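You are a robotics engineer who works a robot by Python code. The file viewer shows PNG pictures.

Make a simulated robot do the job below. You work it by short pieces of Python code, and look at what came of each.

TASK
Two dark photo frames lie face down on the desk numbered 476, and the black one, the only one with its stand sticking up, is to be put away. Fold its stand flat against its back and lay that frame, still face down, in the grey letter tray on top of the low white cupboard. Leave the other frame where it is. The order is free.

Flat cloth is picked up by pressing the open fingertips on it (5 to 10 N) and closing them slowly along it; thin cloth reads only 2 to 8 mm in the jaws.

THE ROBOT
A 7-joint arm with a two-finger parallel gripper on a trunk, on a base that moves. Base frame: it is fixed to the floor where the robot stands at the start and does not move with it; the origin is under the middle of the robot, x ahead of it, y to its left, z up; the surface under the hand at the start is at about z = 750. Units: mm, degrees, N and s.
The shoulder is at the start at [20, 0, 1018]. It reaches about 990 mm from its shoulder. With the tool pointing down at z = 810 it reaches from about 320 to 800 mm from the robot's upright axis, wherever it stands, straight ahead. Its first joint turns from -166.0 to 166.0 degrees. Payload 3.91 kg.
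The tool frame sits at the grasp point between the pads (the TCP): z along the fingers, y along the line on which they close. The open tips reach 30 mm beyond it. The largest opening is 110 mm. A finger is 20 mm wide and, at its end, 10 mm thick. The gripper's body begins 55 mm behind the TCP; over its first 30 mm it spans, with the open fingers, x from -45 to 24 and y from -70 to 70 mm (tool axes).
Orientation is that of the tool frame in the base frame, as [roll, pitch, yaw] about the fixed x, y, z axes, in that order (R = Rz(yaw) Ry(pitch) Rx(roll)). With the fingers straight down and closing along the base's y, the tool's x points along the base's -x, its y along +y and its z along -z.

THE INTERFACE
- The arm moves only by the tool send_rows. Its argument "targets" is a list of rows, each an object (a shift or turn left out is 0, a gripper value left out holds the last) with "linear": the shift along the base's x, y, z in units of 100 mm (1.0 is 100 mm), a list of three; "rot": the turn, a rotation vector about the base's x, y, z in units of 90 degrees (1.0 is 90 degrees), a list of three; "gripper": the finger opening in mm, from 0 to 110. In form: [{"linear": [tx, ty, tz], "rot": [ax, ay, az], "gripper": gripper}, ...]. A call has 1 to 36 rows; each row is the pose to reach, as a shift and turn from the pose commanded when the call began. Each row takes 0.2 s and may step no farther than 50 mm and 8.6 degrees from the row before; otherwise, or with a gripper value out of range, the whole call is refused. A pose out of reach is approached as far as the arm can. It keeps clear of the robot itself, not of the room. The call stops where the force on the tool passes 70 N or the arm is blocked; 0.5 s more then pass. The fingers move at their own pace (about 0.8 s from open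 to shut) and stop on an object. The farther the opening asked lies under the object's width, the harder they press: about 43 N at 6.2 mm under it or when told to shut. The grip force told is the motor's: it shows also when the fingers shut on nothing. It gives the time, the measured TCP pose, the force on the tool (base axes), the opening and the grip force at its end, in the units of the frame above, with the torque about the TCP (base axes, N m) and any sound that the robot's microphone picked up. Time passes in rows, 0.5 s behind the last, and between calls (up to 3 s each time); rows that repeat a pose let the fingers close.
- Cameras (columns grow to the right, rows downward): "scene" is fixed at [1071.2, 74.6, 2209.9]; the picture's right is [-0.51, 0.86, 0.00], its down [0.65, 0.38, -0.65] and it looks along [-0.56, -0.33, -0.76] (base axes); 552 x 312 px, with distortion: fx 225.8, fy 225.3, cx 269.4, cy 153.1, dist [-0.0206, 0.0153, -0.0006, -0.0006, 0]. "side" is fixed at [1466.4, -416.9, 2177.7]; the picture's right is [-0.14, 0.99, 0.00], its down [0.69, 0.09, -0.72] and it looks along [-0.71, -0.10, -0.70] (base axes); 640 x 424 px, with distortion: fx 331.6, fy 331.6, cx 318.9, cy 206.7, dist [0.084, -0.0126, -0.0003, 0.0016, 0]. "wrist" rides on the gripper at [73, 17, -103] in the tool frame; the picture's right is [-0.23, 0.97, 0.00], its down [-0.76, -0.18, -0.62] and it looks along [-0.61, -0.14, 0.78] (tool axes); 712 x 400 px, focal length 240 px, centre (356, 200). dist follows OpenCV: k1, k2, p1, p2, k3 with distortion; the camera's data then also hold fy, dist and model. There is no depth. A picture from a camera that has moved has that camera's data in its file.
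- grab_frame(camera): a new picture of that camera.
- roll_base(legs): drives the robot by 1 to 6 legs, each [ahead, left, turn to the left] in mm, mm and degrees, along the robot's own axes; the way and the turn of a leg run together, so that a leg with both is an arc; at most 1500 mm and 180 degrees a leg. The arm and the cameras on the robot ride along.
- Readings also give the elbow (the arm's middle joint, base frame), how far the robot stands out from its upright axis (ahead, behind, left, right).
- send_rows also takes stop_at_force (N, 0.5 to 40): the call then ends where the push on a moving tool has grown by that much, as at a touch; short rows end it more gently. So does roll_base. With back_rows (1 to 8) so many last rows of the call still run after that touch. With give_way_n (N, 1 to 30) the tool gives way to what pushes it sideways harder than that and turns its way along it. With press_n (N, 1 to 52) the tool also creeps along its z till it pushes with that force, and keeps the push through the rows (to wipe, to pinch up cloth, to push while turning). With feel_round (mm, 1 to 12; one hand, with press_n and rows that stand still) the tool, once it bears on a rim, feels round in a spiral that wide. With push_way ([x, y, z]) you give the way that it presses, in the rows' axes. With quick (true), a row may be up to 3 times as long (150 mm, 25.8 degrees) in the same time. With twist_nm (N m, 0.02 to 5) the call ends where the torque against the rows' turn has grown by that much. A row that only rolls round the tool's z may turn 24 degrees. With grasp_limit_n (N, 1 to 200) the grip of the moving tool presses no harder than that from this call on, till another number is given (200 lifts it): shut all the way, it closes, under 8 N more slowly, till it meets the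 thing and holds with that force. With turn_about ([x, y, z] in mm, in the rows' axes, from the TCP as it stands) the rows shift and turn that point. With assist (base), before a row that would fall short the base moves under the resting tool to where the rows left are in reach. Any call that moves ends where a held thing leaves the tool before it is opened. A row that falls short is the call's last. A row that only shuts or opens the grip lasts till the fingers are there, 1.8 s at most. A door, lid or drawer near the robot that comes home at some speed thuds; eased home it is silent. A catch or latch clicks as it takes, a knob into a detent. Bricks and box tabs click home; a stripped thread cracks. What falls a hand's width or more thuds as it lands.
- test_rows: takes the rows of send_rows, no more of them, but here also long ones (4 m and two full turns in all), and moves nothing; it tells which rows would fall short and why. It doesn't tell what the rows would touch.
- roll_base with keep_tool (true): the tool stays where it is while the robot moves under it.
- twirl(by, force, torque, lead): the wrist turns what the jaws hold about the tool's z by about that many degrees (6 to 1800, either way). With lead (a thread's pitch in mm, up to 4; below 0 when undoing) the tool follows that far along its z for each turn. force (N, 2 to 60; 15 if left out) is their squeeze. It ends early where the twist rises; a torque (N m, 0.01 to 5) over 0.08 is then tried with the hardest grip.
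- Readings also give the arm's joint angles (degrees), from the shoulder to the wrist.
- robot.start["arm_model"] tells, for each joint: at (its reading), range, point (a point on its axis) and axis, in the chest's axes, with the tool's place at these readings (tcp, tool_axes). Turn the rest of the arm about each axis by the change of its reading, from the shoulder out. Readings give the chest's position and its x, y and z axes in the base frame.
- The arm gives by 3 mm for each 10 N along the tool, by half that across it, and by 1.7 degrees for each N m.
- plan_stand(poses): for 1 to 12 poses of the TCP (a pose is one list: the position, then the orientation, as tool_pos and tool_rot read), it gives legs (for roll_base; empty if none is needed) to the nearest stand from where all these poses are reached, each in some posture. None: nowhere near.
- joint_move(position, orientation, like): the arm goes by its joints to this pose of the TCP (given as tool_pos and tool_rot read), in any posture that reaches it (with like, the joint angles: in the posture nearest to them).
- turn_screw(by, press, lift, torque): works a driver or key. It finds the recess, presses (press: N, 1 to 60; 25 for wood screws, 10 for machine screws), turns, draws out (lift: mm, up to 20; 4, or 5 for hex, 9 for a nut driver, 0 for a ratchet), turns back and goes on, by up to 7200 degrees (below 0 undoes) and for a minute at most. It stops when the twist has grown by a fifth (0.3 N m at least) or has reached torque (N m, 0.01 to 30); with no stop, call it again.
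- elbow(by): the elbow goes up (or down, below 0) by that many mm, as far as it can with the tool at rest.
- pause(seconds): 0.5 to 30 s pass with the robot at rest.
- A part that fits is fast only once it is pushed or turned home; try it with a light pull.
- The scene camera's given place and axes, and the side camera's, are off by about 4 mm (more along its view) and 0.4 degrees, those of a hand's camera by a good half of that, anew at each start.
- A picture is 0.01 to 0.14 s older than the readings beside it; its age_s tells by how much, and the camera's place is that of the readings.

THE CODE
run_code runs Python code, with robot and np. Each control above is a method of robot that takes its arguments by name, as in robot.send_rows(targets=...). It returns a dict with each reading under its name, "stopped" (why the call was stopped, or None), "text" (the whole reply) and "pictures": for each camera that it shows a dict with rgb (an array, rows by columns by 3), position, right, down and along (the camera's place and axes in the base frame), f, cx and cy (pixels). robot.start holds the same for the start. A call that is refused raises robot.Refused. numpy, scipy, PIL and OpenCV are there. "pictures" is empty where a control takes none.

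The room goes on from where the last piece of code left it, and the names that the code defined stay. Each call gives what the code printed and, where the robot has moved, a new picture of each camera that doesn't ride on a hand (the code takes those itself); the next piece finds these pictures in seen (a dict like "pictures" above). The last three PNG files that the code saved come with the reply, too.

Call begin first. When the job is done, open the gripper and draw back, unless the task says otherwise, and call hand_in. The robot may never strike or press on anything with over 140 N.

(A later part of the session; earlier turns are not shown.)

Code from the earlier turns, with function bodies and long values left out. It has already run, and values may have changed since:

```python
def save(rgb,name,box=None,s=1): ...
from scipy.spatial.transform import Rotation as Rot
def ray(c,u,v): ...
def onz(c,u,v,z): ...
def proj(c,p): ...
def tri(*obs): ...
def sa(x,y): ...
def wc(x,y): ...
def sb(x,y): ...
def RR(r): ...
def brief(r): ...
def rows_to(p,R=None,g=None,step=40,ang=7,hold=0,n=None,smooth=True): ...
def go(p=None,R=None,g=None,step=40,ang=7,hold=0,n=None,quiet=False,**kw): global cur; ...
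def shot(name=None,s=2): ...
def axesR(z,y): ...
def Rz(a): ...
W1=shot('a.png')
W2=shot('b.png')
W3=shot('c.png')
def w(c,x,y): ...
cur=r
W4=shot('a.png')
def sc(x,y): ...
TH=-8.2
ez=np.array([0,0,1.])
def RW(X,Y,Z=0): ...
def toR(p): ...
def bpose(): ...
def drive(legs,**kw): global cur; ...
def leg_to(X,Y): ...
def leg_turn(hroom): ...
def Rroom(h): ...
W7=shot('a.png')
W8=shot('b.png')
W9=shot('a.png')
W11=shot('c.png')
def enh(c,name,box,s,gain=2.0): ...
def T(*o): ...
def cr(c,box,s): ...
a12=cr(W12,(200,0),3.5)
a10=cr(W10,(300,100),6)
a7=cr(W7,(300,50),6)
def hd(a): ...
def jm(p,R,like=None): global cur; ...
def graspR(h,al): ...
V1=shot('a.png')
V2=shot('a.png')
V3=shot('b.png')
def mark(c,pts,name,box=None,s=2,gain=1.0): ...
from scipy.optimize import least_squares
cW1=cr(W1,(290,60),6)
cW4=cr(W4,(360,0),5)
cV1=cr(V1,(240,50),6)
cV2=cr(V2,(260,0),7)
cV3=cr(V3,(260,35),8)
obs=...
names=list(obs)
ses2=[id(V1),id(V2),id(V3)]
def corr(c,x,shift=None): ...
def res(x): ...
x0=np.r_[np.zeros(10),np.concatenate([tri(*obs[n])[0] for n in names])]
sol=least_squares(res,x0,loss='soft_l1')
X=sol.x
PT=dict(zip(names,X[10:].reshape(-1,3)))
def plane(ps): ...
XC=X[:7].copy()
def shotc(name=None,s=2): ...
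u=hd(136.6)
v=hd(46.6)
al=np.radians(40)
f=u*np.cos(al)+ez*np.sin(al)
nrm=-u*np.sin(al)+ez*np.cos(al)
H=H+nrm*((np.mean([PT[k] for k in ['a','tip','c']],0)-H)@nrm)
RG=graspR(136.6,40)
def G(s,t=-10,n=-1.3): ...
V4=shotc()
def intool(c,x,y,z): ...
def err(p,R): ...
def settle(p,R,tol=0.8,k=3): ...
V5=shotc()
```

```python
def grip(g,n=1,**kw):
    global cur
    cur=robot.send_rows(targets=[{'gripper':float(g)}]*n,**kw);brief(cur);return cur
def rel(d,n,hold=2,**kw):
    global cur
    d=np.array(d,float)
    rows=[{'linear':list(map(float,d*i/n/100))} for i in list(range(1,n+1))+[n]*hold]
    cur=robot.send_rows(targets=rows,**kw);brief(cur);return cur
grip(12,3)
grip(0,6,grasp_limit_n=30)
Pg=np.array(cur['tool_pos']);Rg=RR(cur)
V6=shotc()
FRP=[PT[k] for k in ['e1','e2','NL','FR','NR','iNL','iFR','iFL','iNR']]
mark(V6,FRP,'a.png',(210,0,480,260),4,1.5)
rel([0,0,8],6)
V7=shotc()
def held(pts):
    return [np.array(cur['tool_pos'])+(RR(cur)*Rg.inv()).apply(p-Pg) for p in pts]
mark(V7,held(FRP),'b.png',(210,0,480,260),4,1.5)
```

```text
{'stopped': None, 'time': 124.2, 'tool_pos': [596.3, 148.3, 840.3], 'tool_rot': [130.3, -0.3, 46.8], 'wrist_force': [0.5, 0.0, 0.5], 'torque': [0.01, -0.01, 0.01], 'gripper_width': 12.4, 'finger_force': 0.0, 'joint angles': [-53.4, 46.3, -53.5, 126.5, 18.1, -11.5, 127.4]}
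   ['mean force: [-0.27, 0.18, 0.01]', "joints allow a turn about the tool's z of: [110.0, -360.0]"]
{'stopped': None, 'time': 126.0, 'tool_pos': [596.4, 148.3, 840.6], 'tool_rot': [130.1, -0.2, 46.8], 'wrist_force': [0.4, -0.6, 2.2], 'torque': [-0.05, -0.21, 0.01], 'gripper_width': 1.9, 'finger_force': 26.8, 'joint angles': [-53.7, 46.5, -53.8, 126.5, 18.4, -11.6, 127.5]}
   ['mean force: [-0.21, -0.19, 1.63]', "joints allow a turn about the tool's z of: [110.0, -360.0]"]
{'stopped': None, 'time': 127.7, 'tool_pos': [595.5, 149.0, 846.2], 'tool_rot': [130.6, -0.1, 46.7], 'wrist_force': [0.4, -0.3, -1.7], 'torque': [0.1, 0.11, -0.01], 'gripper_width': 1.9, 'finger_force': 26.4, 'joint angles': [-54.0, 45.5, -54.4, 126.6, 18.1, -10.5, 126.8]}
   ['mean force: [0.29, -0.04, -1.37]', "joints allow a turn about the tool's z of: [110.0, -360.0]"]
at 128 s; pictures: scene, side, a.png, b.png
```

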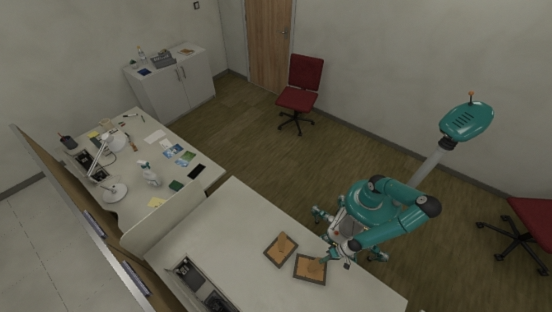

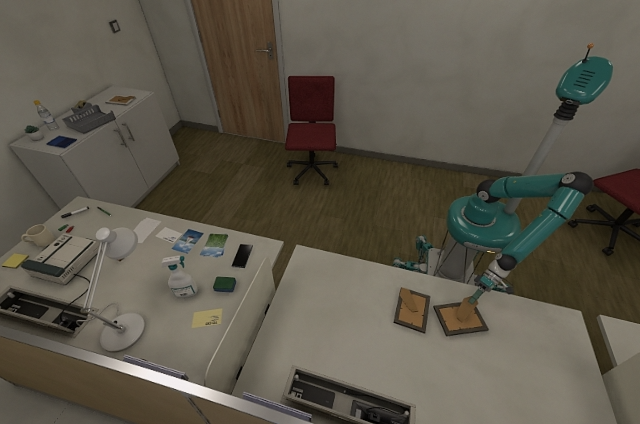

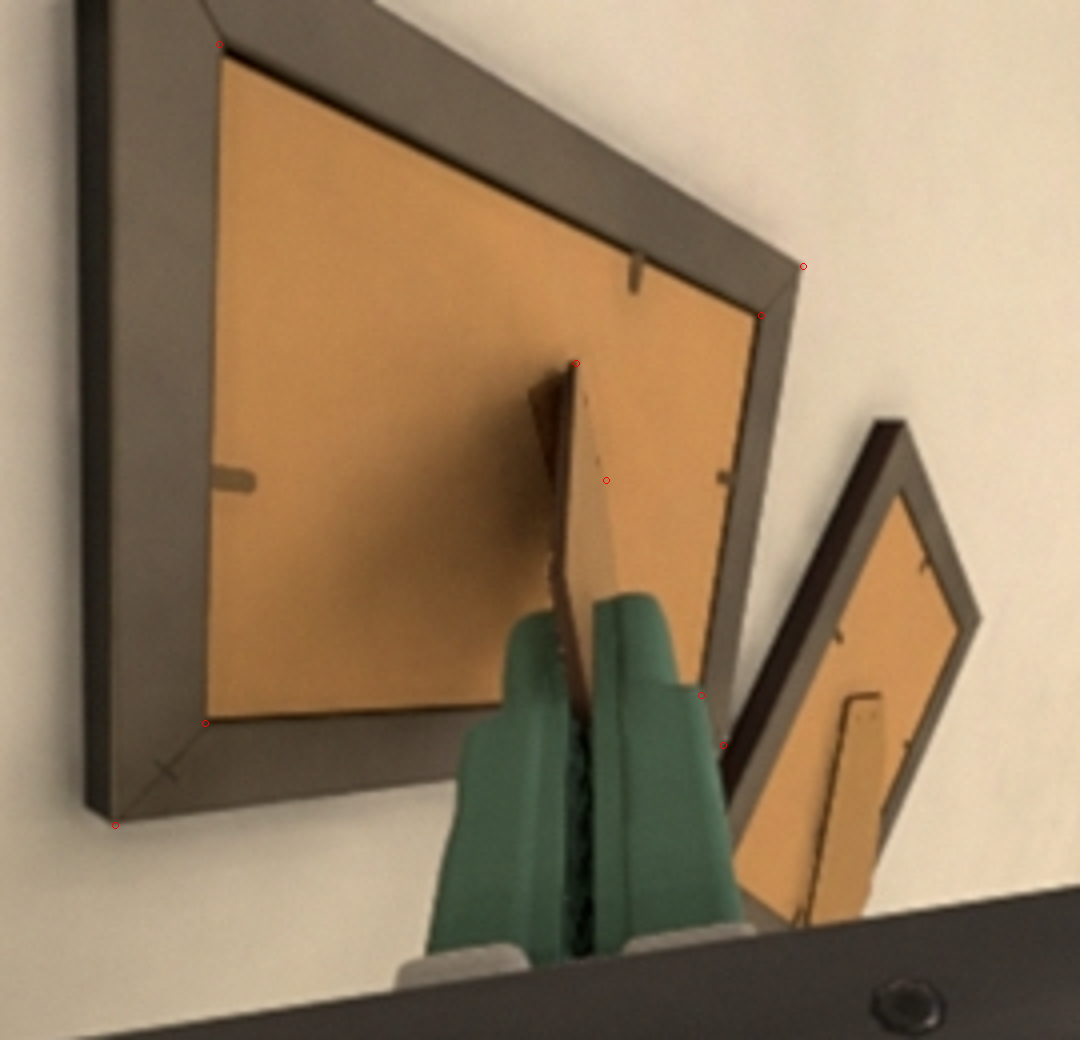

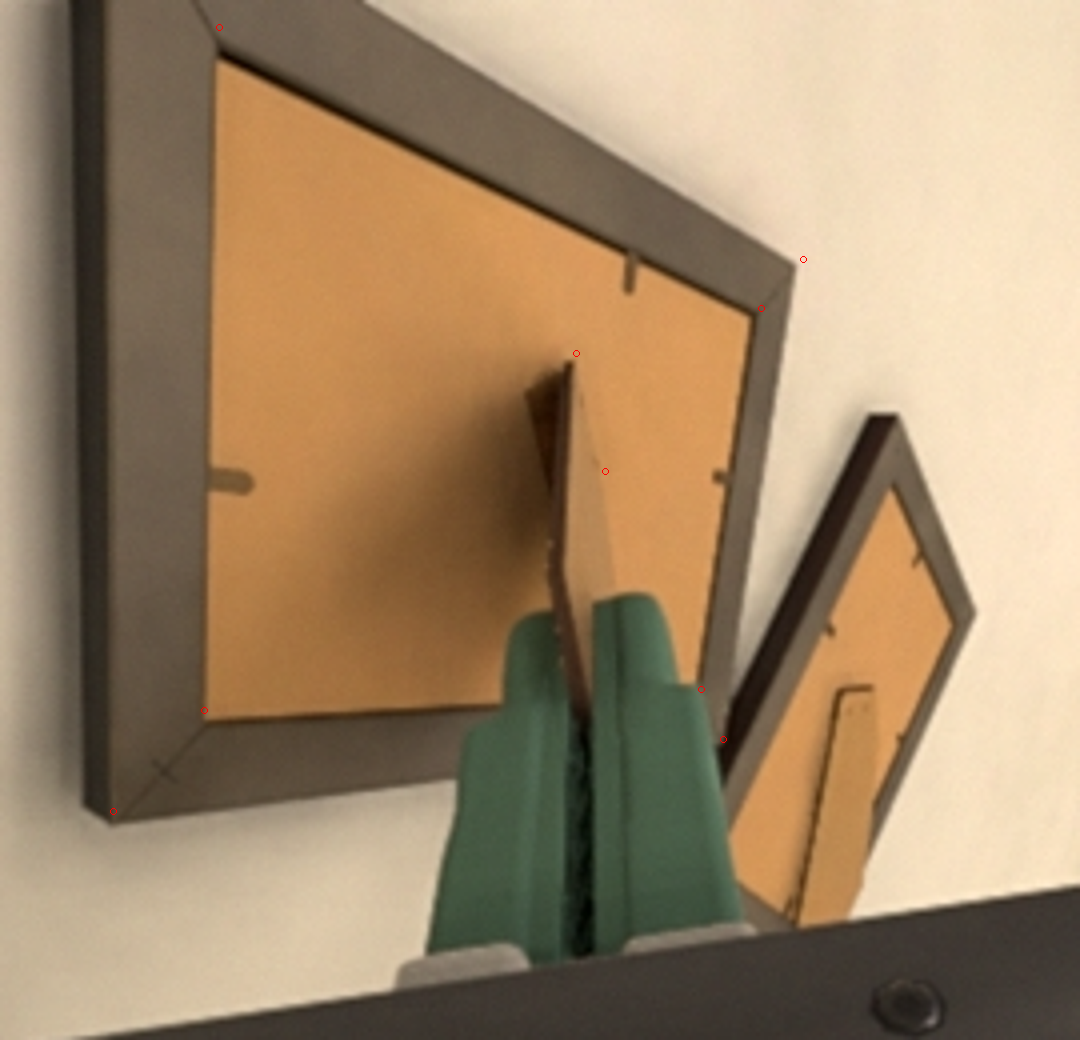

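```python
rel([0,0,30],6)
V8=shotc()
rel([-20,10,130],10)
r=robot.pause(seconds=2);cur=r;brief(r)
V9=shotc()
def camM(c): return np.c_[c['right'],c['down'],c['along']]
def heldc(c,pts,c0=None):
    c0=c0 or V6
    return [c['position']+camM(c)@(camM(c0).T@(p-c0['position'])) for p in pts]
mark(V9,heldc(V9,FRP),'a.png',(210,0,480,260),4,1.5)
S=robot.grab_frame(camera='side')['pictures']['side']
save(S['rgb'],'b.png',(380,200,560,350),6)
```

```text
{'stopped': None, 'time': 129.4, 'tool_pos': [596.2, 148.4, 876.2], 'tool_rot': [130.4, 0.0, 46.7], 'wrist_force': [0.2, -0.4, -1.6], 'torque': [0.1, 0.12, -0.02], 'gripper_width': 1.9, 'finger_force': 26.4, 'joint angles': [-57.2, 42.6, -58.6, 126.9, 18.0, -7.5, 124.7]}
   ['mean force: [-0.09, 0.07, -1.88]', "joints allow a turn about the tool's z of: [110.0, -360.0]"]
{'stopped': None, 'time': 132.1, 'tool_pos': [574.0, 160.1, 1005.8], 'tool_rot': [130.4, 0.0, 46.9], 'wrist_force': [0.5, 0.7, -1.3], 'torque': [0.09, 0.09, 0.0], 'gripper_width': 1.9, 'finger_force': 25.9, 'joint angles': [-80.2, 34.4, -85.5, 127.6, 16.4, 8.7, 118.4]}
   ['mean force: [0.02, 0.1, -1.65]', "joints allow a turn about the tool's z of: [100.0, -360.0]"]
{'stopped': None, 'time': 134.1, 'tool_pos': [574.0, 160.2, 1005.6], 'tool_rot': [130.4, 0.0, 46.9], 'wrist_force': [1.1, 0.5, -1.9], 'torque': [0.08, 0.07, 0.0], 'gripper_width': 1.9, 'finger_force': 26.6, 'joint angles': [-80.1, 34.4, -85.4, 127.6, 16.4, 8.7, 118.4]}
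   ['mean force: [0.07, -0.01, -1.62]']
at 134 s; pictures: scene, side, a.png, b.png
```

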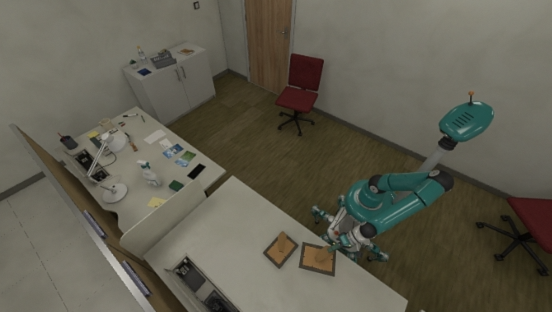

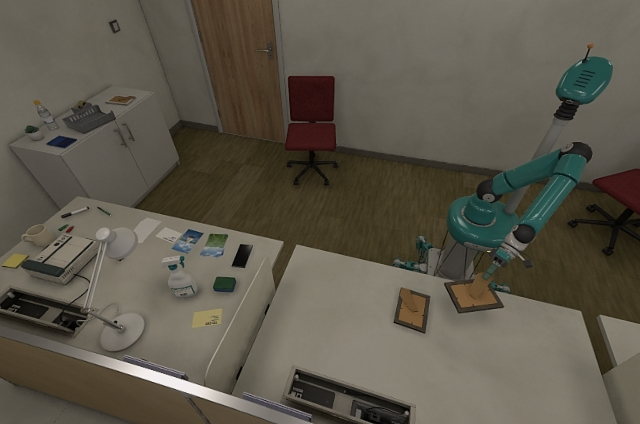

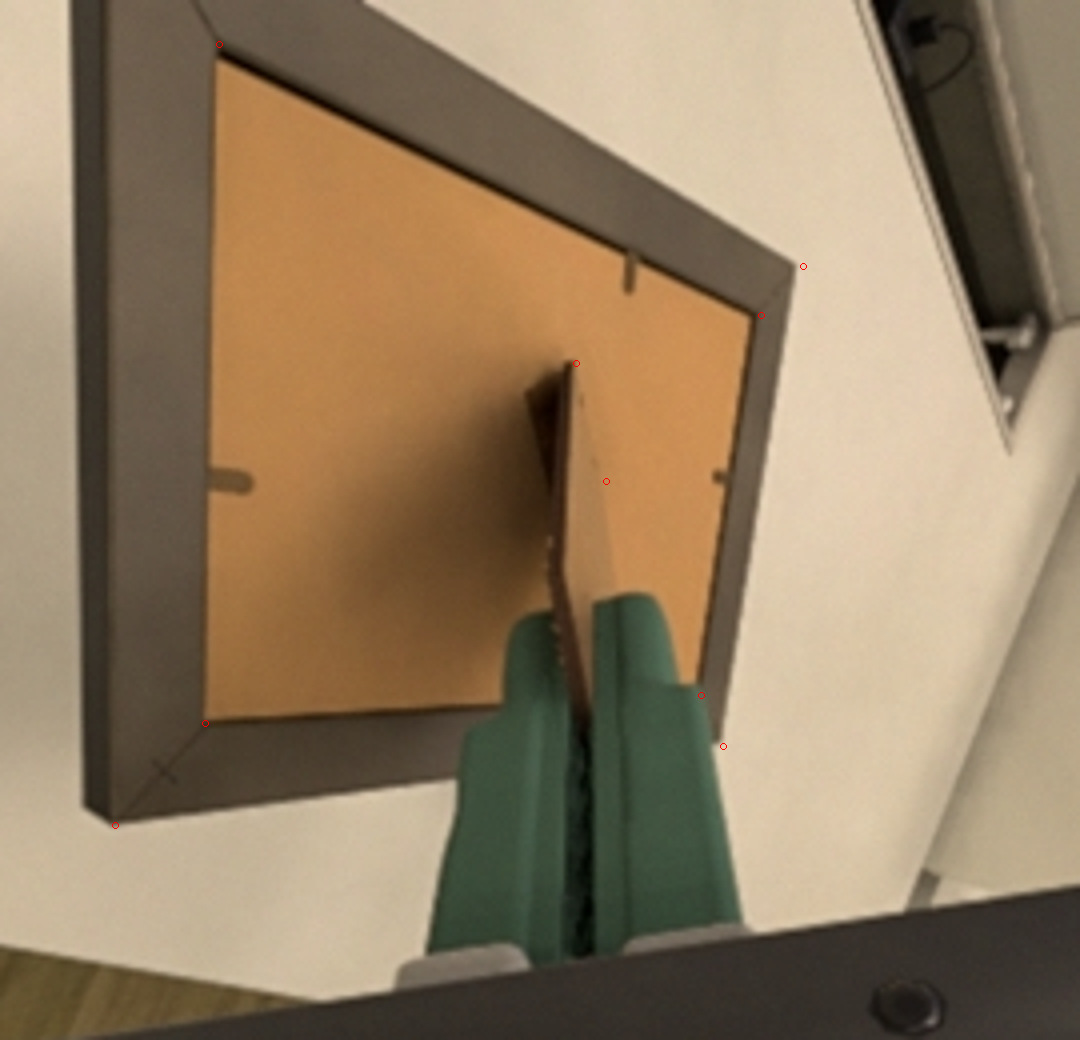

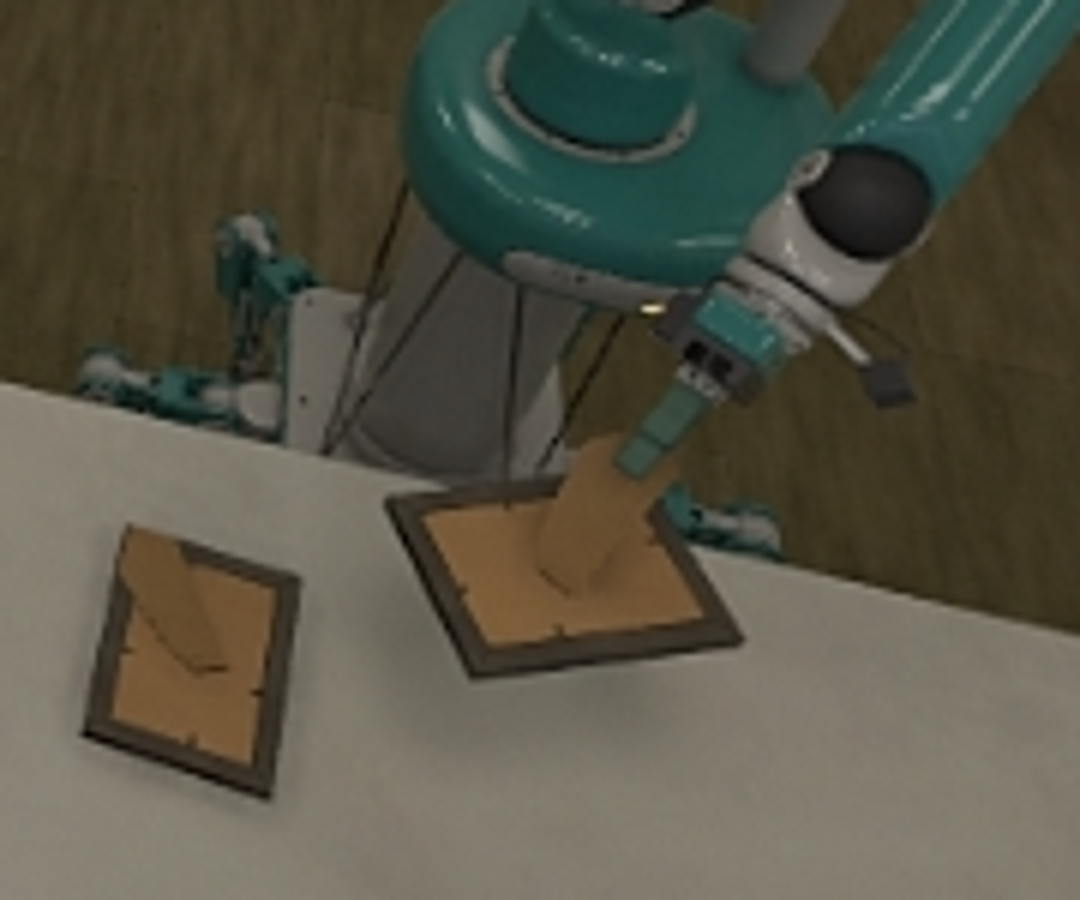

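```python
def relbase(a,l,z):
    b=bpose();return np.array([b[0],b[1],0])+hd(b[2])*a+hd(b[2]+90)*l+ez*z
Rc=Rz(-39)*Rg
pc=relbase(490,0,1050)
print(robot.test_rows(targets=rows_to(pc,Rc,n=16))['text'])
go(pc,Rc,n=16,hold=2)
print(cur['elbow'],cur['stands out'])
drive([leg_to(-170,200)])
drive([leg_turn(-90)])
V10=shotc()
mark(V10,heldc(V10,FRP),'a.png',None,2,1.3)
```

```text
every row is in reach
{'stopped': None, 'time': 137.8, 'tool_pos': [528.7, 204.2, 1050.9], 'tool_rot': [130.1, -0.5, 7.6], 'wrist_force': [0.5, 0.0, -1.7], 'torque': [0.08, -0.02, -0.02], 'gripper_width': 1.9, 'finger_force': 26.9, 'joint angles': [-84.9, 62.2, -98.3, 115.9, 20.6, 51.5, 149.2]}
   ['mean force: [-0.65, 0.07, -1.78]', "joints allow a turn about the tool's z of: [60.0, -360.0]"]
[177.3, 588.7, 1201.4] [566.0, 327.0, 416.0, 372.0]
{'stopped': None, 'time': 141.2, 'tool_pos': [346.2, 153.8, 1049.8], 'tool_rot': [130.1, -0.5, 7.7], 'wrist_force': [0.0, -0.5, -1.5], 'torque': [0.1, 0.04, -0.03], 'gripper_width': 1.9, 'finger_force': 26.6, 'joint angles': [-85.0, 62.2, -98.2, 116.0, 20.6, 51.4, 149.2]}
base [-141.5  225.4   -8. ] room [-172.2   202.91] 0.2 out [566.0, 326.0, 417.0, 373.0]
{'stopped': None, 'time': 151.6, 'tool_pos': [-208.7, -259.3, 1051.3], 'tool_rot': [130.0, -0.5, -82.1], 'wrist_force': [-0.4, -0.8, -1.9], 'torque': [0.04, -0.09, 0.01], 'gripper_width': 1.9, 'finger_force': 26.2, 'joint angles': [-85.0, 62.2, -98.3, 116.0, 20.6, 51.4, 149.2]}
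base [-140.1  224.6  -98.2] room [-170.7   202.32] -90.0 out [565.0, 323.0, 417.0, 372.0]
at 152 s; pictures: scene, side, a.png
```

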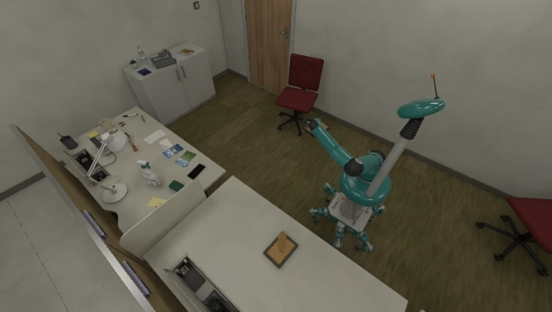

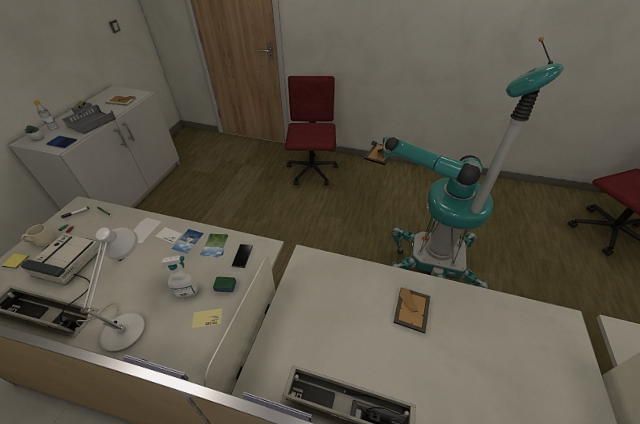

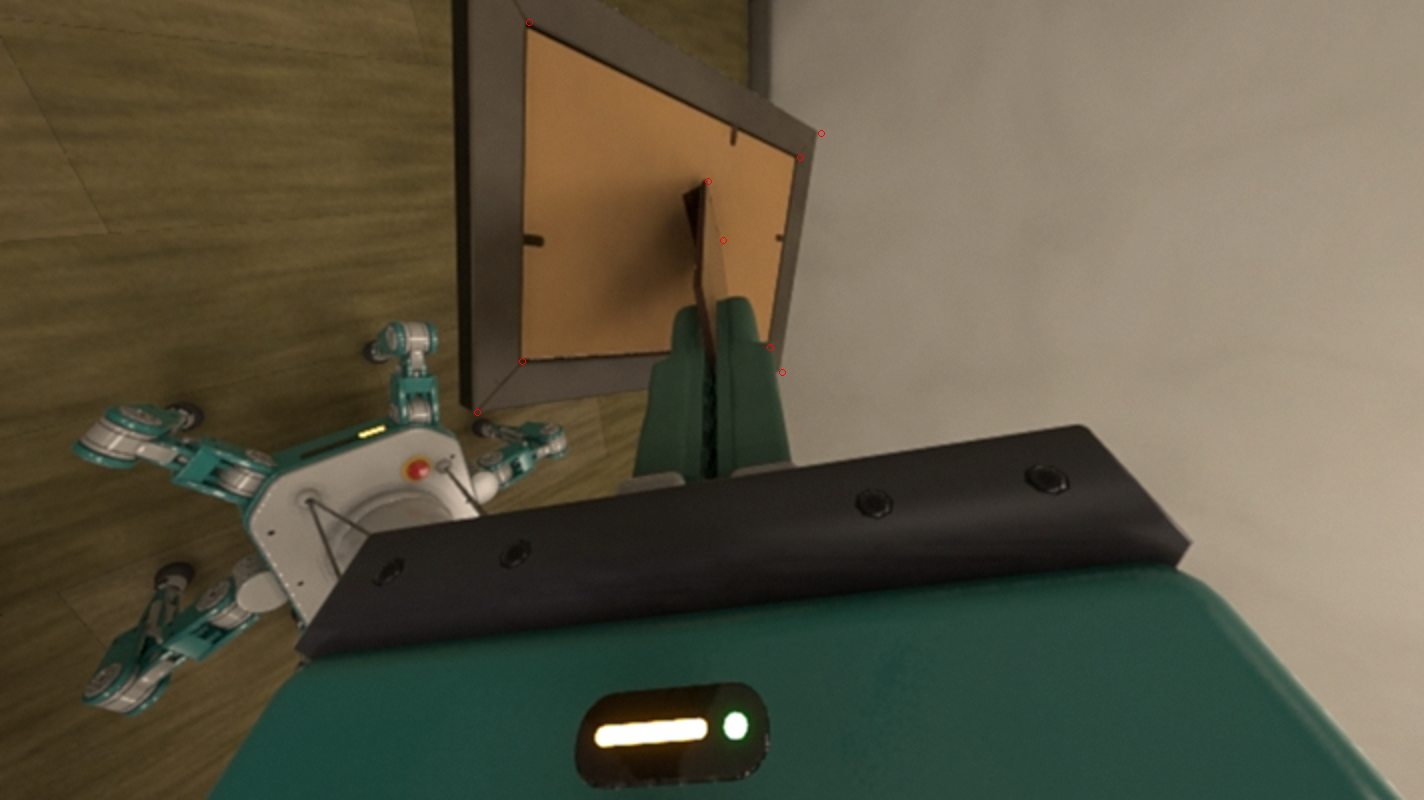

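```python
drive([leg_to(-170,-800)])
V11=shotc()
mark(V11,heldc(V11,FRP),'a.png',(210,0,480,260),2,1.3)
if cur['stopped'] is None and cur['gripper_width']>1:
    drive([leg_to(-170,-1750)])
    V12=shotc()
    mark(V12,heldc(V12,FRP),'b.png',None,2,1.3)
```

```text
{'stopped': None, 'time': 177.4, 'tool_pos': [-321.9, -1259.2, 1049.5], 'tool_rot': [130.1, -0.5, -80.6], 'wrist_force': [-0.4, 0.3, -2.4], 'torque': [0.0, -0.09, -0.01], 'gripper_width': 1.9, 'finger_force': 26.0, 'joint angles': [-85.1, 62.3, -98.2, 116.1, 20.7, 51.4, 149.2]}
base [-264.9 -771.5  -96.6] room [-152.15 -801.39] -88.4 out [565.0, 325.0, 417.0, 373.0]
{'stopped': None, 'time': 202.7, 'tool_pos': [-498.6, -2195.4, 1050.8], 'tool_rot': [130.0, -0.6, -82.1], 'wrist_force': [-0.7, -0.2, -1.9], 'torque': [0.0, -0.16, -0.03], 'gripper_width': 1.9, 'finger_force': 27.4, 'joint angles': [-85.1, 62.3, -98.3, 116.1, 20.7, 51.4, 149.1]}
base [ -430.8 -1707.1   -97.7] room [ -182.91 -1751.09] -89.5 out [565.0, 322.0, 417.0, 372.0]
at 203 s; pictures: scene, side, a.png, b.png
```

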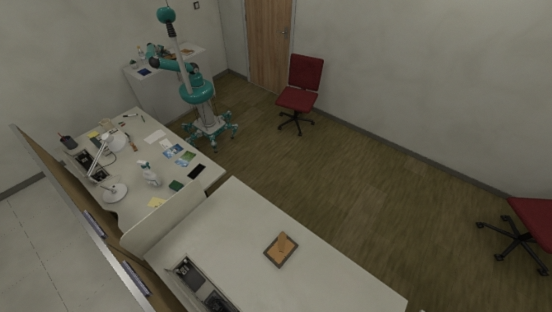

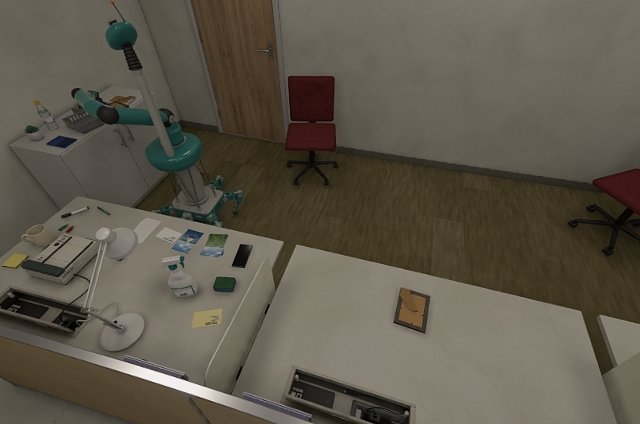

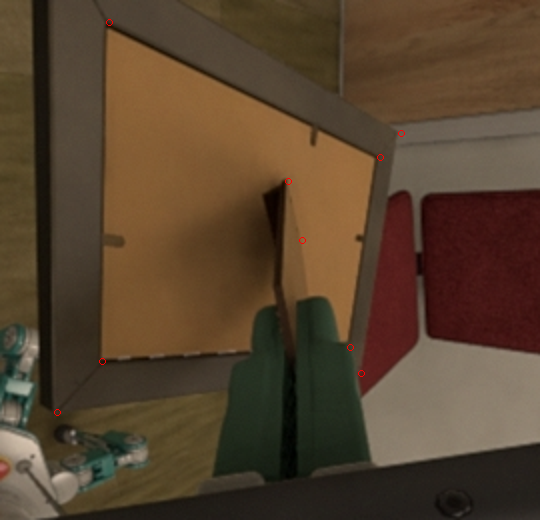

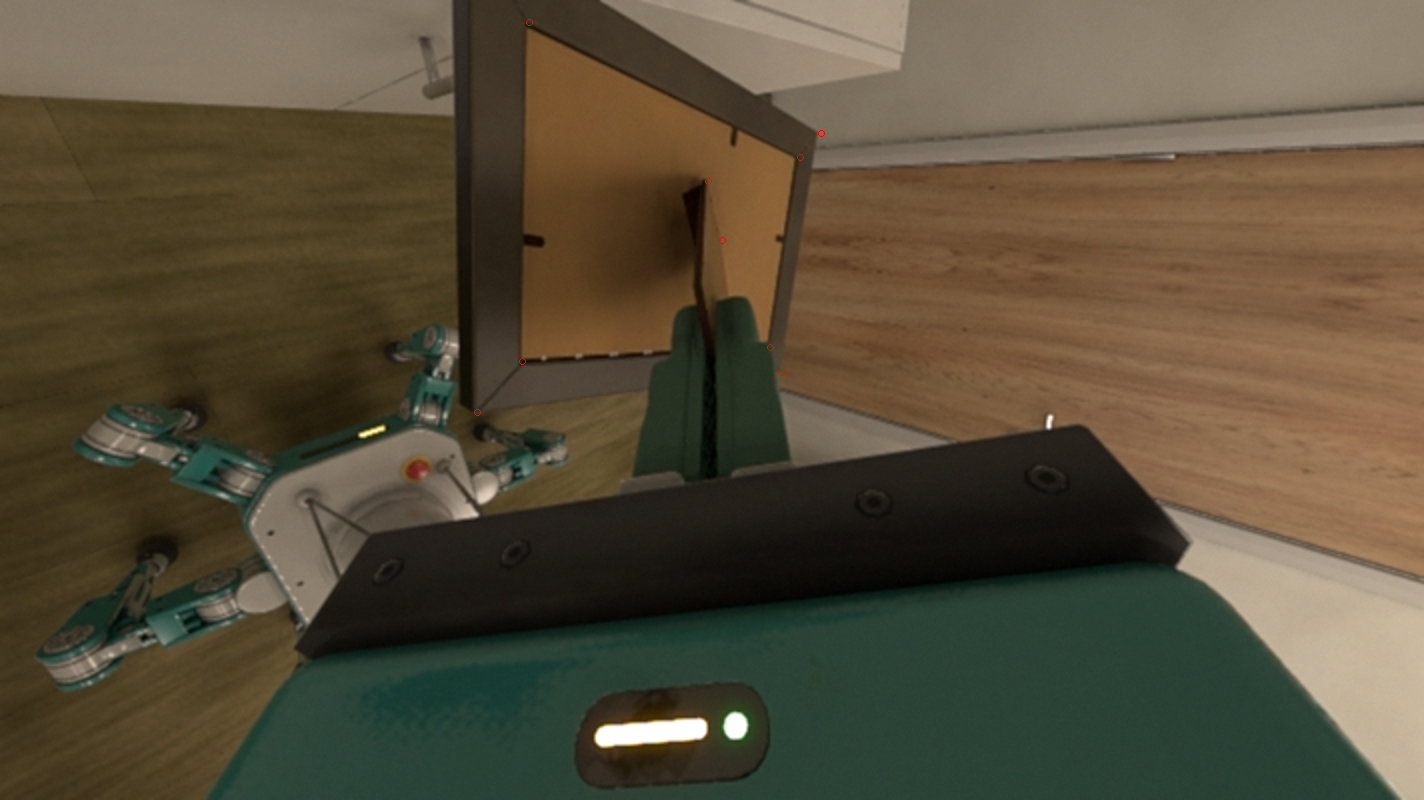

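```python
def TC(*o):
    p,e=tri(*[(corr(c,XC),a,b) for c,a,b in o]);return toR(p),e
tA=TC(a12(875,547),a7(165,183),a10(1155,248));tC=TC(a12(155,528),a7(190,838),a10(128,465),w(W11,461,76),w(W9,880,337),w(W8,580,198))
tD=TC(w(W8,977,205),w(W9,1307,343));tDf=TC(w(W8,940,175),w(W9,1226,293),w(W11,676,446))
print(tA,tC,tD,tDf)
zt=868
tB=toR(onz(corr(W7,XC),*a7(1268,208)[1:],zt));print(tB,toR(onz(corr(W7,XC),*a7(165,183)[1:],zt)),toR(onz(corr(W7,XC),*a7(190,838)[1:],zt)))
print('posts',TC(a12(260,526),a10(252,436)),TC(a12(780,545),a7(165,295)))
drive([leg_to(-190,-1930)])
```

```text
(array([ -372.18, -2407.45,   864.54]), [1.7, 0.4, 1.4]) (array([ -420.3 , -2593.5 ,   866.57]), [0.3, 2.3, 1.3, 0.7, 1.6, 1.5]) (array([ -159.88, -2662.22,   862.69]), [0.7, 0.7]) (array([ -163.97, -2656.68,   802.72]), [1.4, 1.1, 2.0])
[ -119.01 -2469.44   868.  ] [ -371.75 -2406.47   868.  ] [ -420.31 -2589.96   868.  ]
posts (array([ -412.9 , -2568.23,   863.06]), [0.4, 0.4]) (array([ -379.38, -2432.62,   864.  ]), [1.2, 1.2])
{'stopped': None, 'time': 206.4, 'tool_pos': [-531.4, -2374.1, 1051.0], 'tool_rot': [130.0, -0.6, -82.0], 'wrist_force': [0.1, 0.3, -1.6], 'torque': [0.0, -0.15, 0.03], 'gripper_width': 1.9, 'finger_force': 26.3, 'joint angles': [-85.1, 62.3, -98.3, 116.1, 20.7, 51.4, 149.1]}
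base [ -462.4 -1889.4   -97.8] room [ -188.19 -1936.03] -89.6 out [564.0, 322.0, 417.0, 372.0]
at 207 s; pictures: scene, side
```

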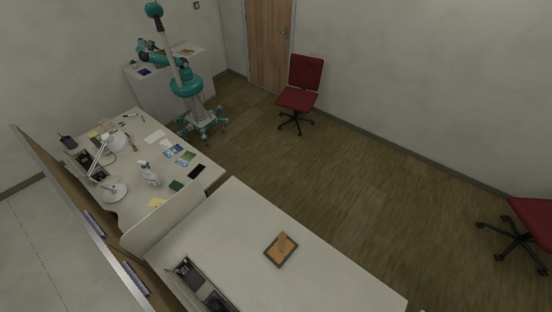

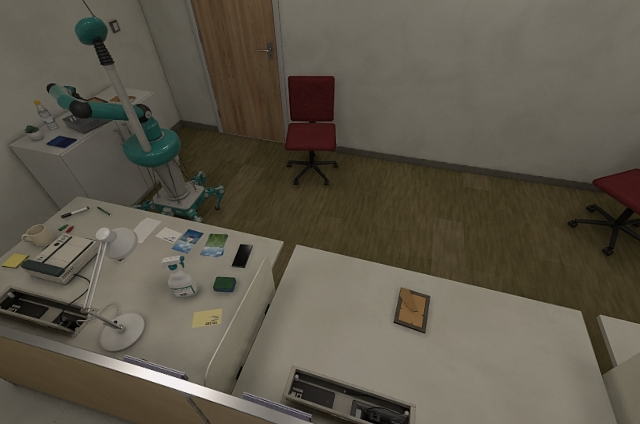

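```python
TRAY=[RW(-372,-2407,865),RW(-116,-2472,865),RW(-160,-2662,865),RW(-420.5,-2592.5,865),RW(-412.9,-2568.2,864),RW(-379.4,-2432.6,864)]
Tc=np.mean(TRAY[:4],0);th=-14.5+TH;tt=hd(th);tl=hd(th+90)
Cf=np.mean([PT[k] for k in ['NL','FL','FR','NR']],0)
dl=(PT['NL']-PT['NR'])+(PT['FL']-PT['FR']);hf=np.degrees(np.arctan2(dl[1],dl[0]))
Q=Rz(th-hf);Rt=Q*Rg
def Pt(zback,dl=-8,dw=0):
    c=Tc+tt*dl+tl*dw;c[2]=zback
    return c+Q.apply(Pg-Cf)
print(hf,Rt.as_euler('xyz',degrees=True),toR(Pt(815)))
print(robot.test_rows(targets=rows_to(Pt(815),Rt,n=16))['text'])
go(Pt(950),Rt,n=10,hold=2)
print(toR(cur['elbow']))
V13=shotc()
mark(V13,heldc(V13,FRP)+TRAY,'a.png',None,2,1.8)
```

```text
106.00727654727912 [130.1   -0.2  -81.91] [ -202.81 -2504.99   894.78]
every row is in reach
{'stopped': None, 'time': 209.4, 'tool_pos': [-559.6, -2451.6, 1030.4], 'tool_rot': [130.1, 0.0, -82.1], 'wrist_force': [0.4, -0.3, -0.7], 'torque': [0.04, -0.12, 0.02], 'gripper_width': 1.9, 'finger_force': 26.4, 'joint angles': [-71.1, 64.1, -90.4, 103.8, 23.1, 51.5, 149.5]}
   ['mean force: [-0.38, -0.42, -1.64]', "joints allow a turn about the tool's z of: [50.0, -360.0]"]
[  124.75 -2102.5   1186.8 ]
at 209 s; pictures: scene, side, a.png
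```

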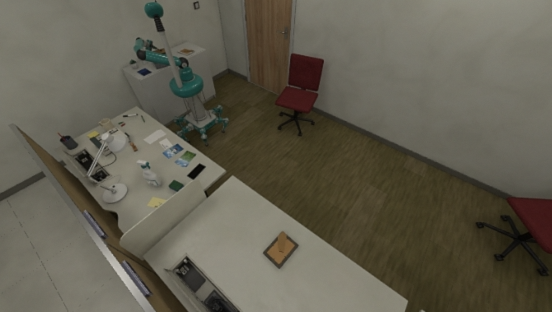

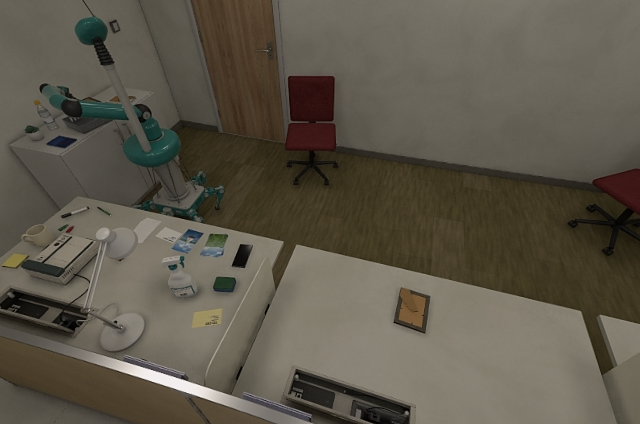

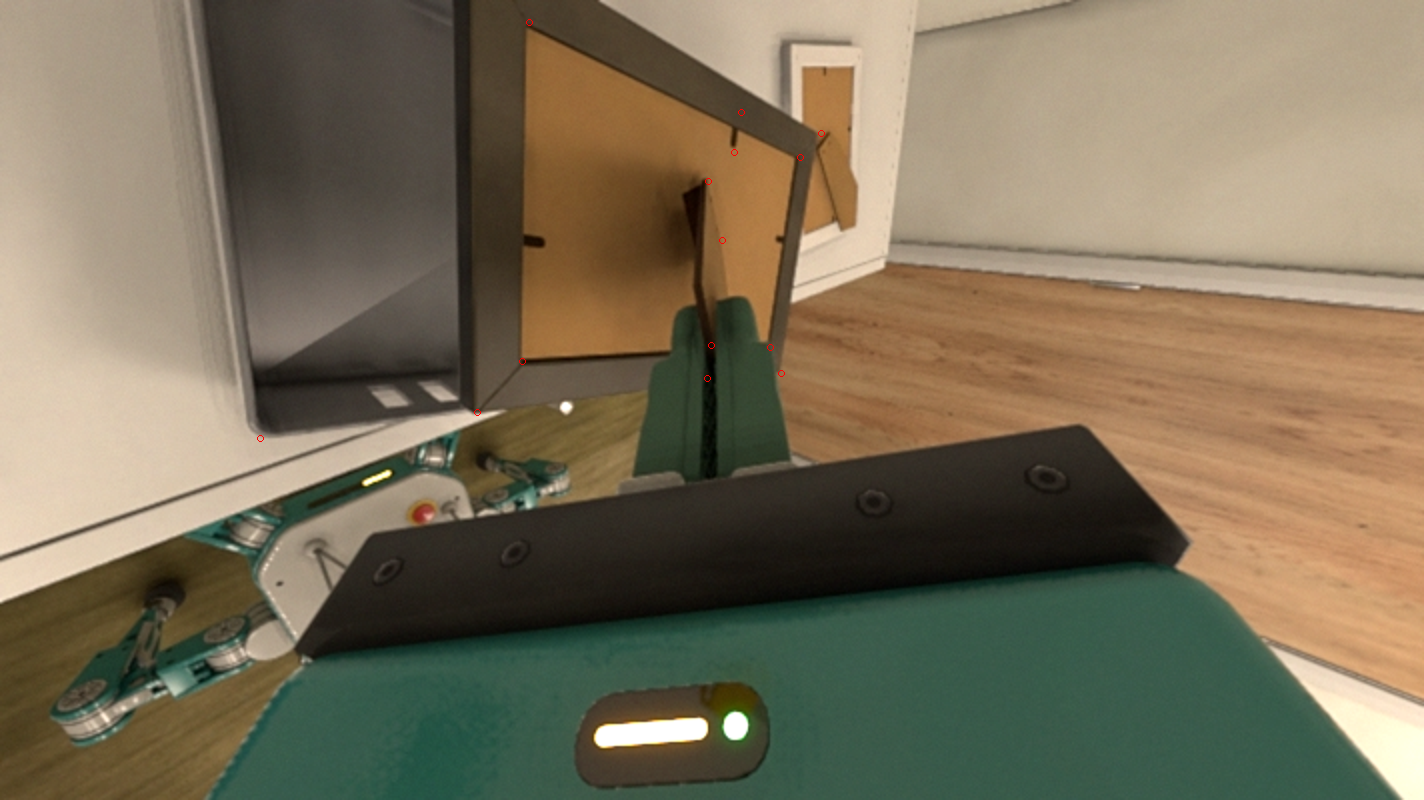

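```python
go(Pt(890),Rt,n=6,hold=2)
V14=shotc()
mark(V14,heldc(V14,FRP)+TRAY,'a.png',None,2,1.8)
go(Pt(845),Rt,n=9,hold=2,stop_at_force=3)
V15=shotc()
mark(V15,heldc(V15,FRP)+TRAY,'b.png',None,2,1.8)
print(toR(cur['elbow']))
```

```text
{'stopped': None, 'time': 211.1, 'tool_pos': [-558.1, -2450.6, 969.1], 'tool_rot': [130.3, -0.4, -81.5], 'wrist_force': [0.7, -0.3, -1.2], 'torque': [0.03, -0.09, 0.0], 'gripper_width': 1.9, 'finger_force': 26.8, 'joint angles': [-70.8, 67.3, -85.4, 107.1, 26.7, 46.1, 151.5]}
   ['mean force: [0.01, 0.03, -2.22]', "joints allow a turn about the tool's z of: [50.0, -360.0]"]
{'stopped': None, 'time': 213.5, 'tool_pos': [-556.4, -2451.1, 923.3], 'tool_rot': [130.0, -0.1, -82.1], 'wrist_force': [-0.3, 0.5, -1.7], 'torque': [0.04, -0.12, 0.01], 'gripper_width': 1.9, 'finger_force': 27.0, 'joint angles': [-70.0, 70.8, -81.7, 107.8, 28.9, 43.8, 153.9]}
   ['mean force: [0.26, 0.19, -2.0]', "joints allow a turn about the tool's z of: [40.0, -360.0]"]
[  139.42 -2115.95  1137.9 ]
at 214 s; pictures: scene, side, a.png, b.png
```

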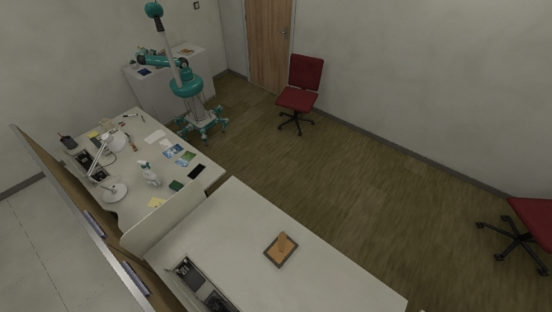

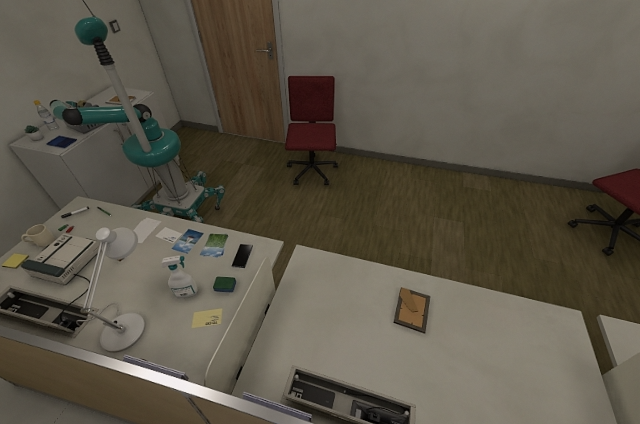

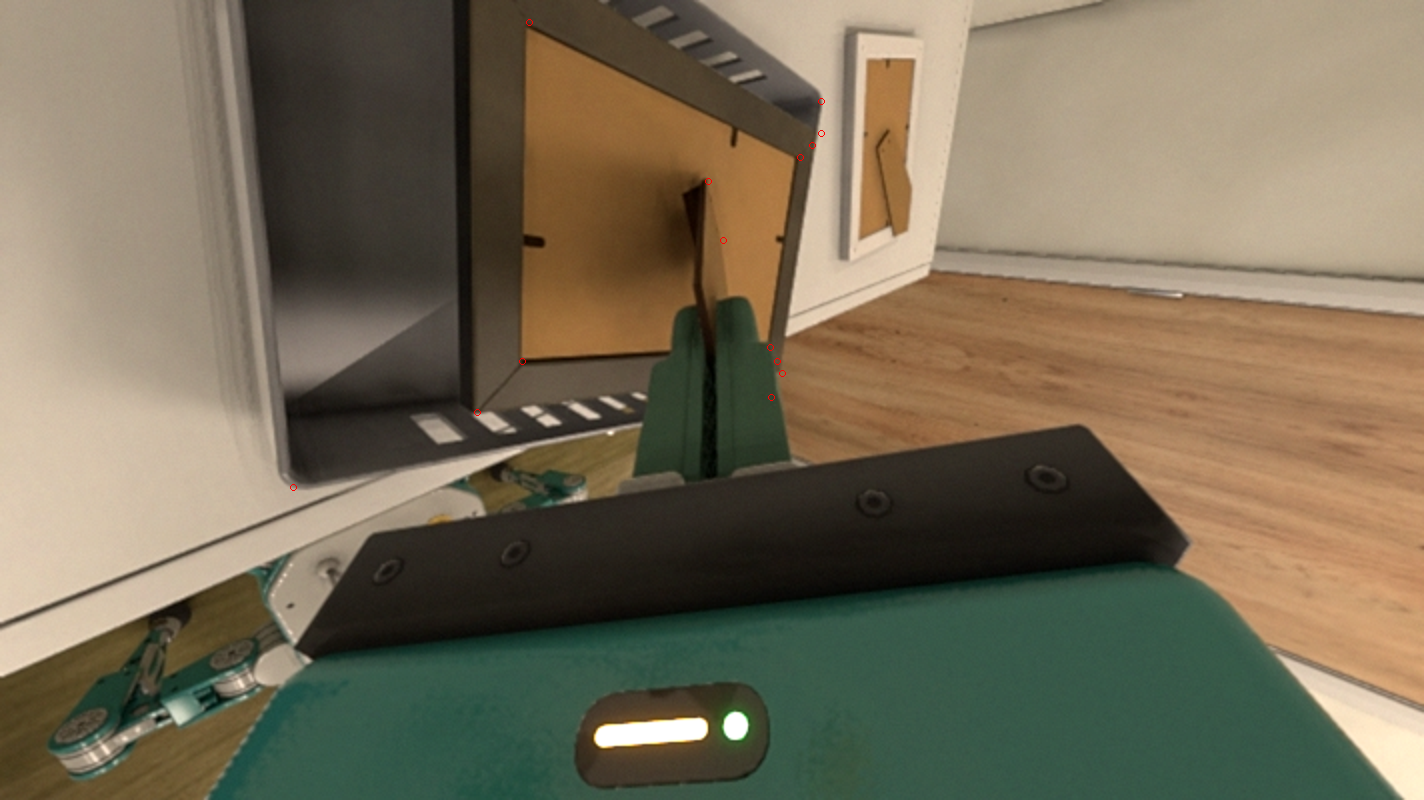

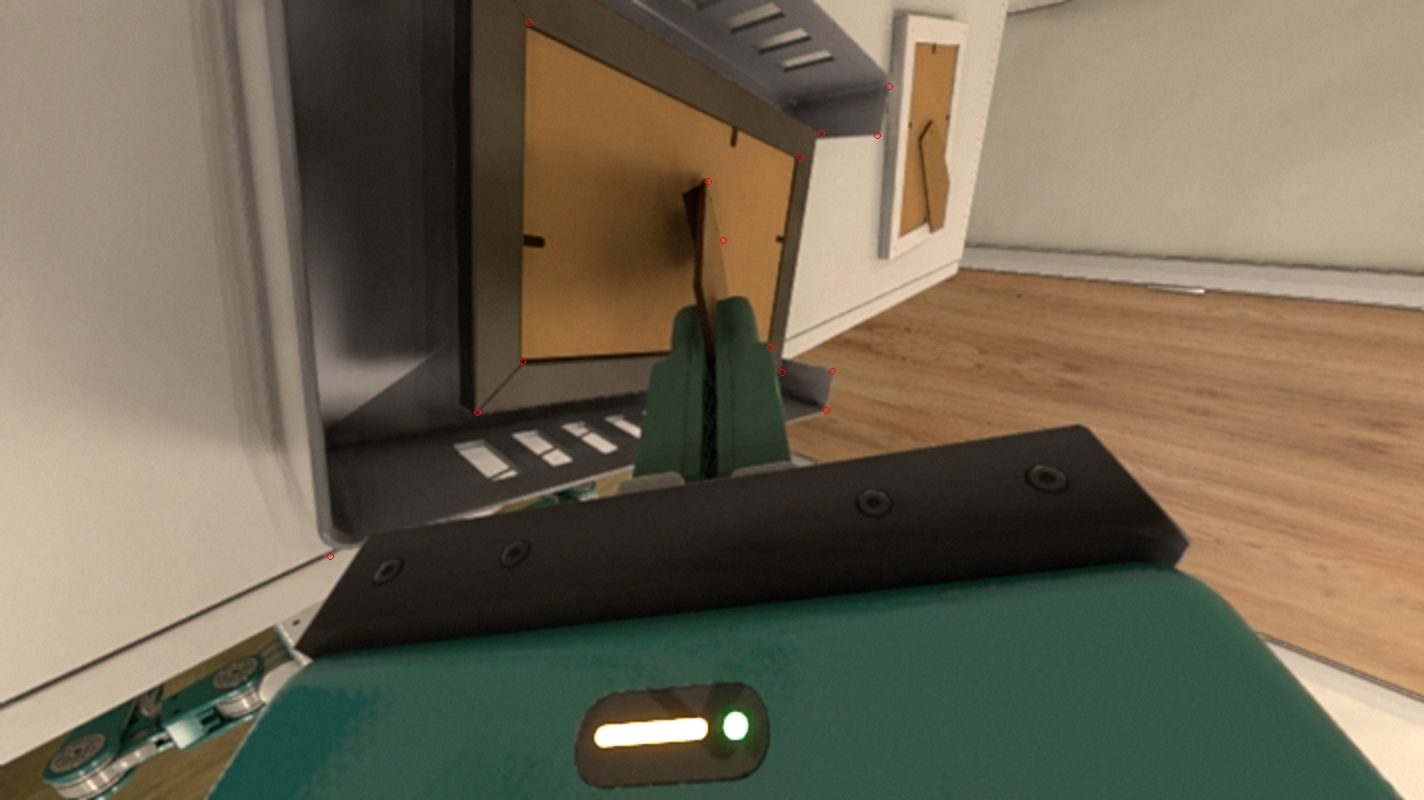

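```python
rel([0,0,-20],8,stop_at_force=3)
if cur['stopped'] is None:
    for i in range(9):
        rel([0,0,-2],2,hold=3,stop_at_force=3)
        mf=cur.get('mean force',cur['wrist_force'])
        if cur['stopped'] or mf[2]>-0.5: break
V16=shotc()
mark(V16,heldc(V16,FRP)+TRAY,'a.png',None,2,1.8)
```

```text
{'stopped': None, 'time': 215.7, 'tool_pos': [-555.2, -2450.4, 902.3], 'tool_rot': [130.0, -0.1, -82.1], 'wrist_force': [-0.2, 0.8, -1.7], 'torque': [0.01, -0.09, 0.0], 'gripper_width': 1.9, 'finger_force': 26.6, 'joint angles': [-69.5, 72.3, -79.8, 107.9, 30.0, 42.4, 154.8]}
   ['mean force: [-0.06, -0.07, -1.7]', "joints allow a turn about the tool's z of: [40.0, -360.0]"]
{'stopped': None, 'time': 216.9, 'tool_pos': [-555.3, -2450.5, 901.9], 'tool_rot': [130.0, -0.1, -82.1], 'wrist_force': [0.2, 0.4, -2.1], 'torque': [0.03, -0.12, -0.03], 'gripper_width': 1.9, 'finger_force': 26.3, 'joint angles': [-69.4, 72.3, -79.8, 107.9, 30.1, 42.4, 154.8]}
   ['mean force: [-0.12, -0.07, -2.03]', "joints allow a turn about the tool's z of: [40.0, -360.0]"]
{'stopped': None, 'time': 218.1, 'tool_pos': [-557.1, -2450.6, 900.6], 'tool_rot': [130.0, -0.1, -82.1], 'wrist_force': [0.4, -0.6, -0.7], 'torque': [-0.01, -0.12, 0.01], 'gripper_width': 1.9, 'finger_force': 26.4, 'joint angles': [-69.4, 72.5, -79.6, 107.9, 30.2, 42.3, 154.9]}
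   ['mean force: [0.1, 0.11, -1.27]', "joints allow a turn about the tool's z of: [40.0, -360.0]"]
{'stopped': None, 'time': 219.3, 'tool_pos': [-555.4, -2451.0, 899.3], 'tool_rot': [130.0, -0.1, -82.1], 'wrist_force': [0.3, 0.2, -0.7], 'torque': [0.01, -0.12, 0.0], 'gripper_width': 1.9, 'finger_force': 27.0, 'joint angles': [-69.3, 72.6, -79.5, 108.0, 30.3, 42.2, 155.0]}
   ['mean force: [-0.23, -0.07, -1.26]', "joints allow a turn about the tool's z of: [40.0, -360.0]"]
{'stopped': None, 'time': 220.5, 'tool_pos': [-555.9, -2449.6, 895.9], 'tool_rot': [130.0, -0.1, -82.1], 'wrist_force': [-0.5, -0.6, -2.0], 'torque': [0.01, -0.09, 0.0], 'gripper_width': 1.9, 'finger_force': 26.4, 'joint angles': [-69.3, 72.8, -79.3, 108.0, 30.4, 42.0, 155.1]}
   ['mean force: [0.2, -0.16, -1.59]', "joints allow a turn about the tool's z of: [40.0, -360.0]"]
{'stopped': None, 'time': 221.7, 'tool_pos': [-555.6, -2449.4, 893.6], 'tool_rot': [129.9, -0.2, -82.1], 'wrist_force': [-0.5, 0.1, 0.1], 'torque': [-0.01, -0.02, -0.01], 'gripper_width': 1.9, 'finger_force': 26.5, 'joint angles': [-69.3, 73.0, -79.2, 108.0, 30.5, 41.8, 155.3]}
   ['mean force: [-0.27, 0.25, -0.21]', "joints allow a turn about the tool's z of: [40.0, -360.0]"]
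at 222 s; pictures: scene, side, a.png
```

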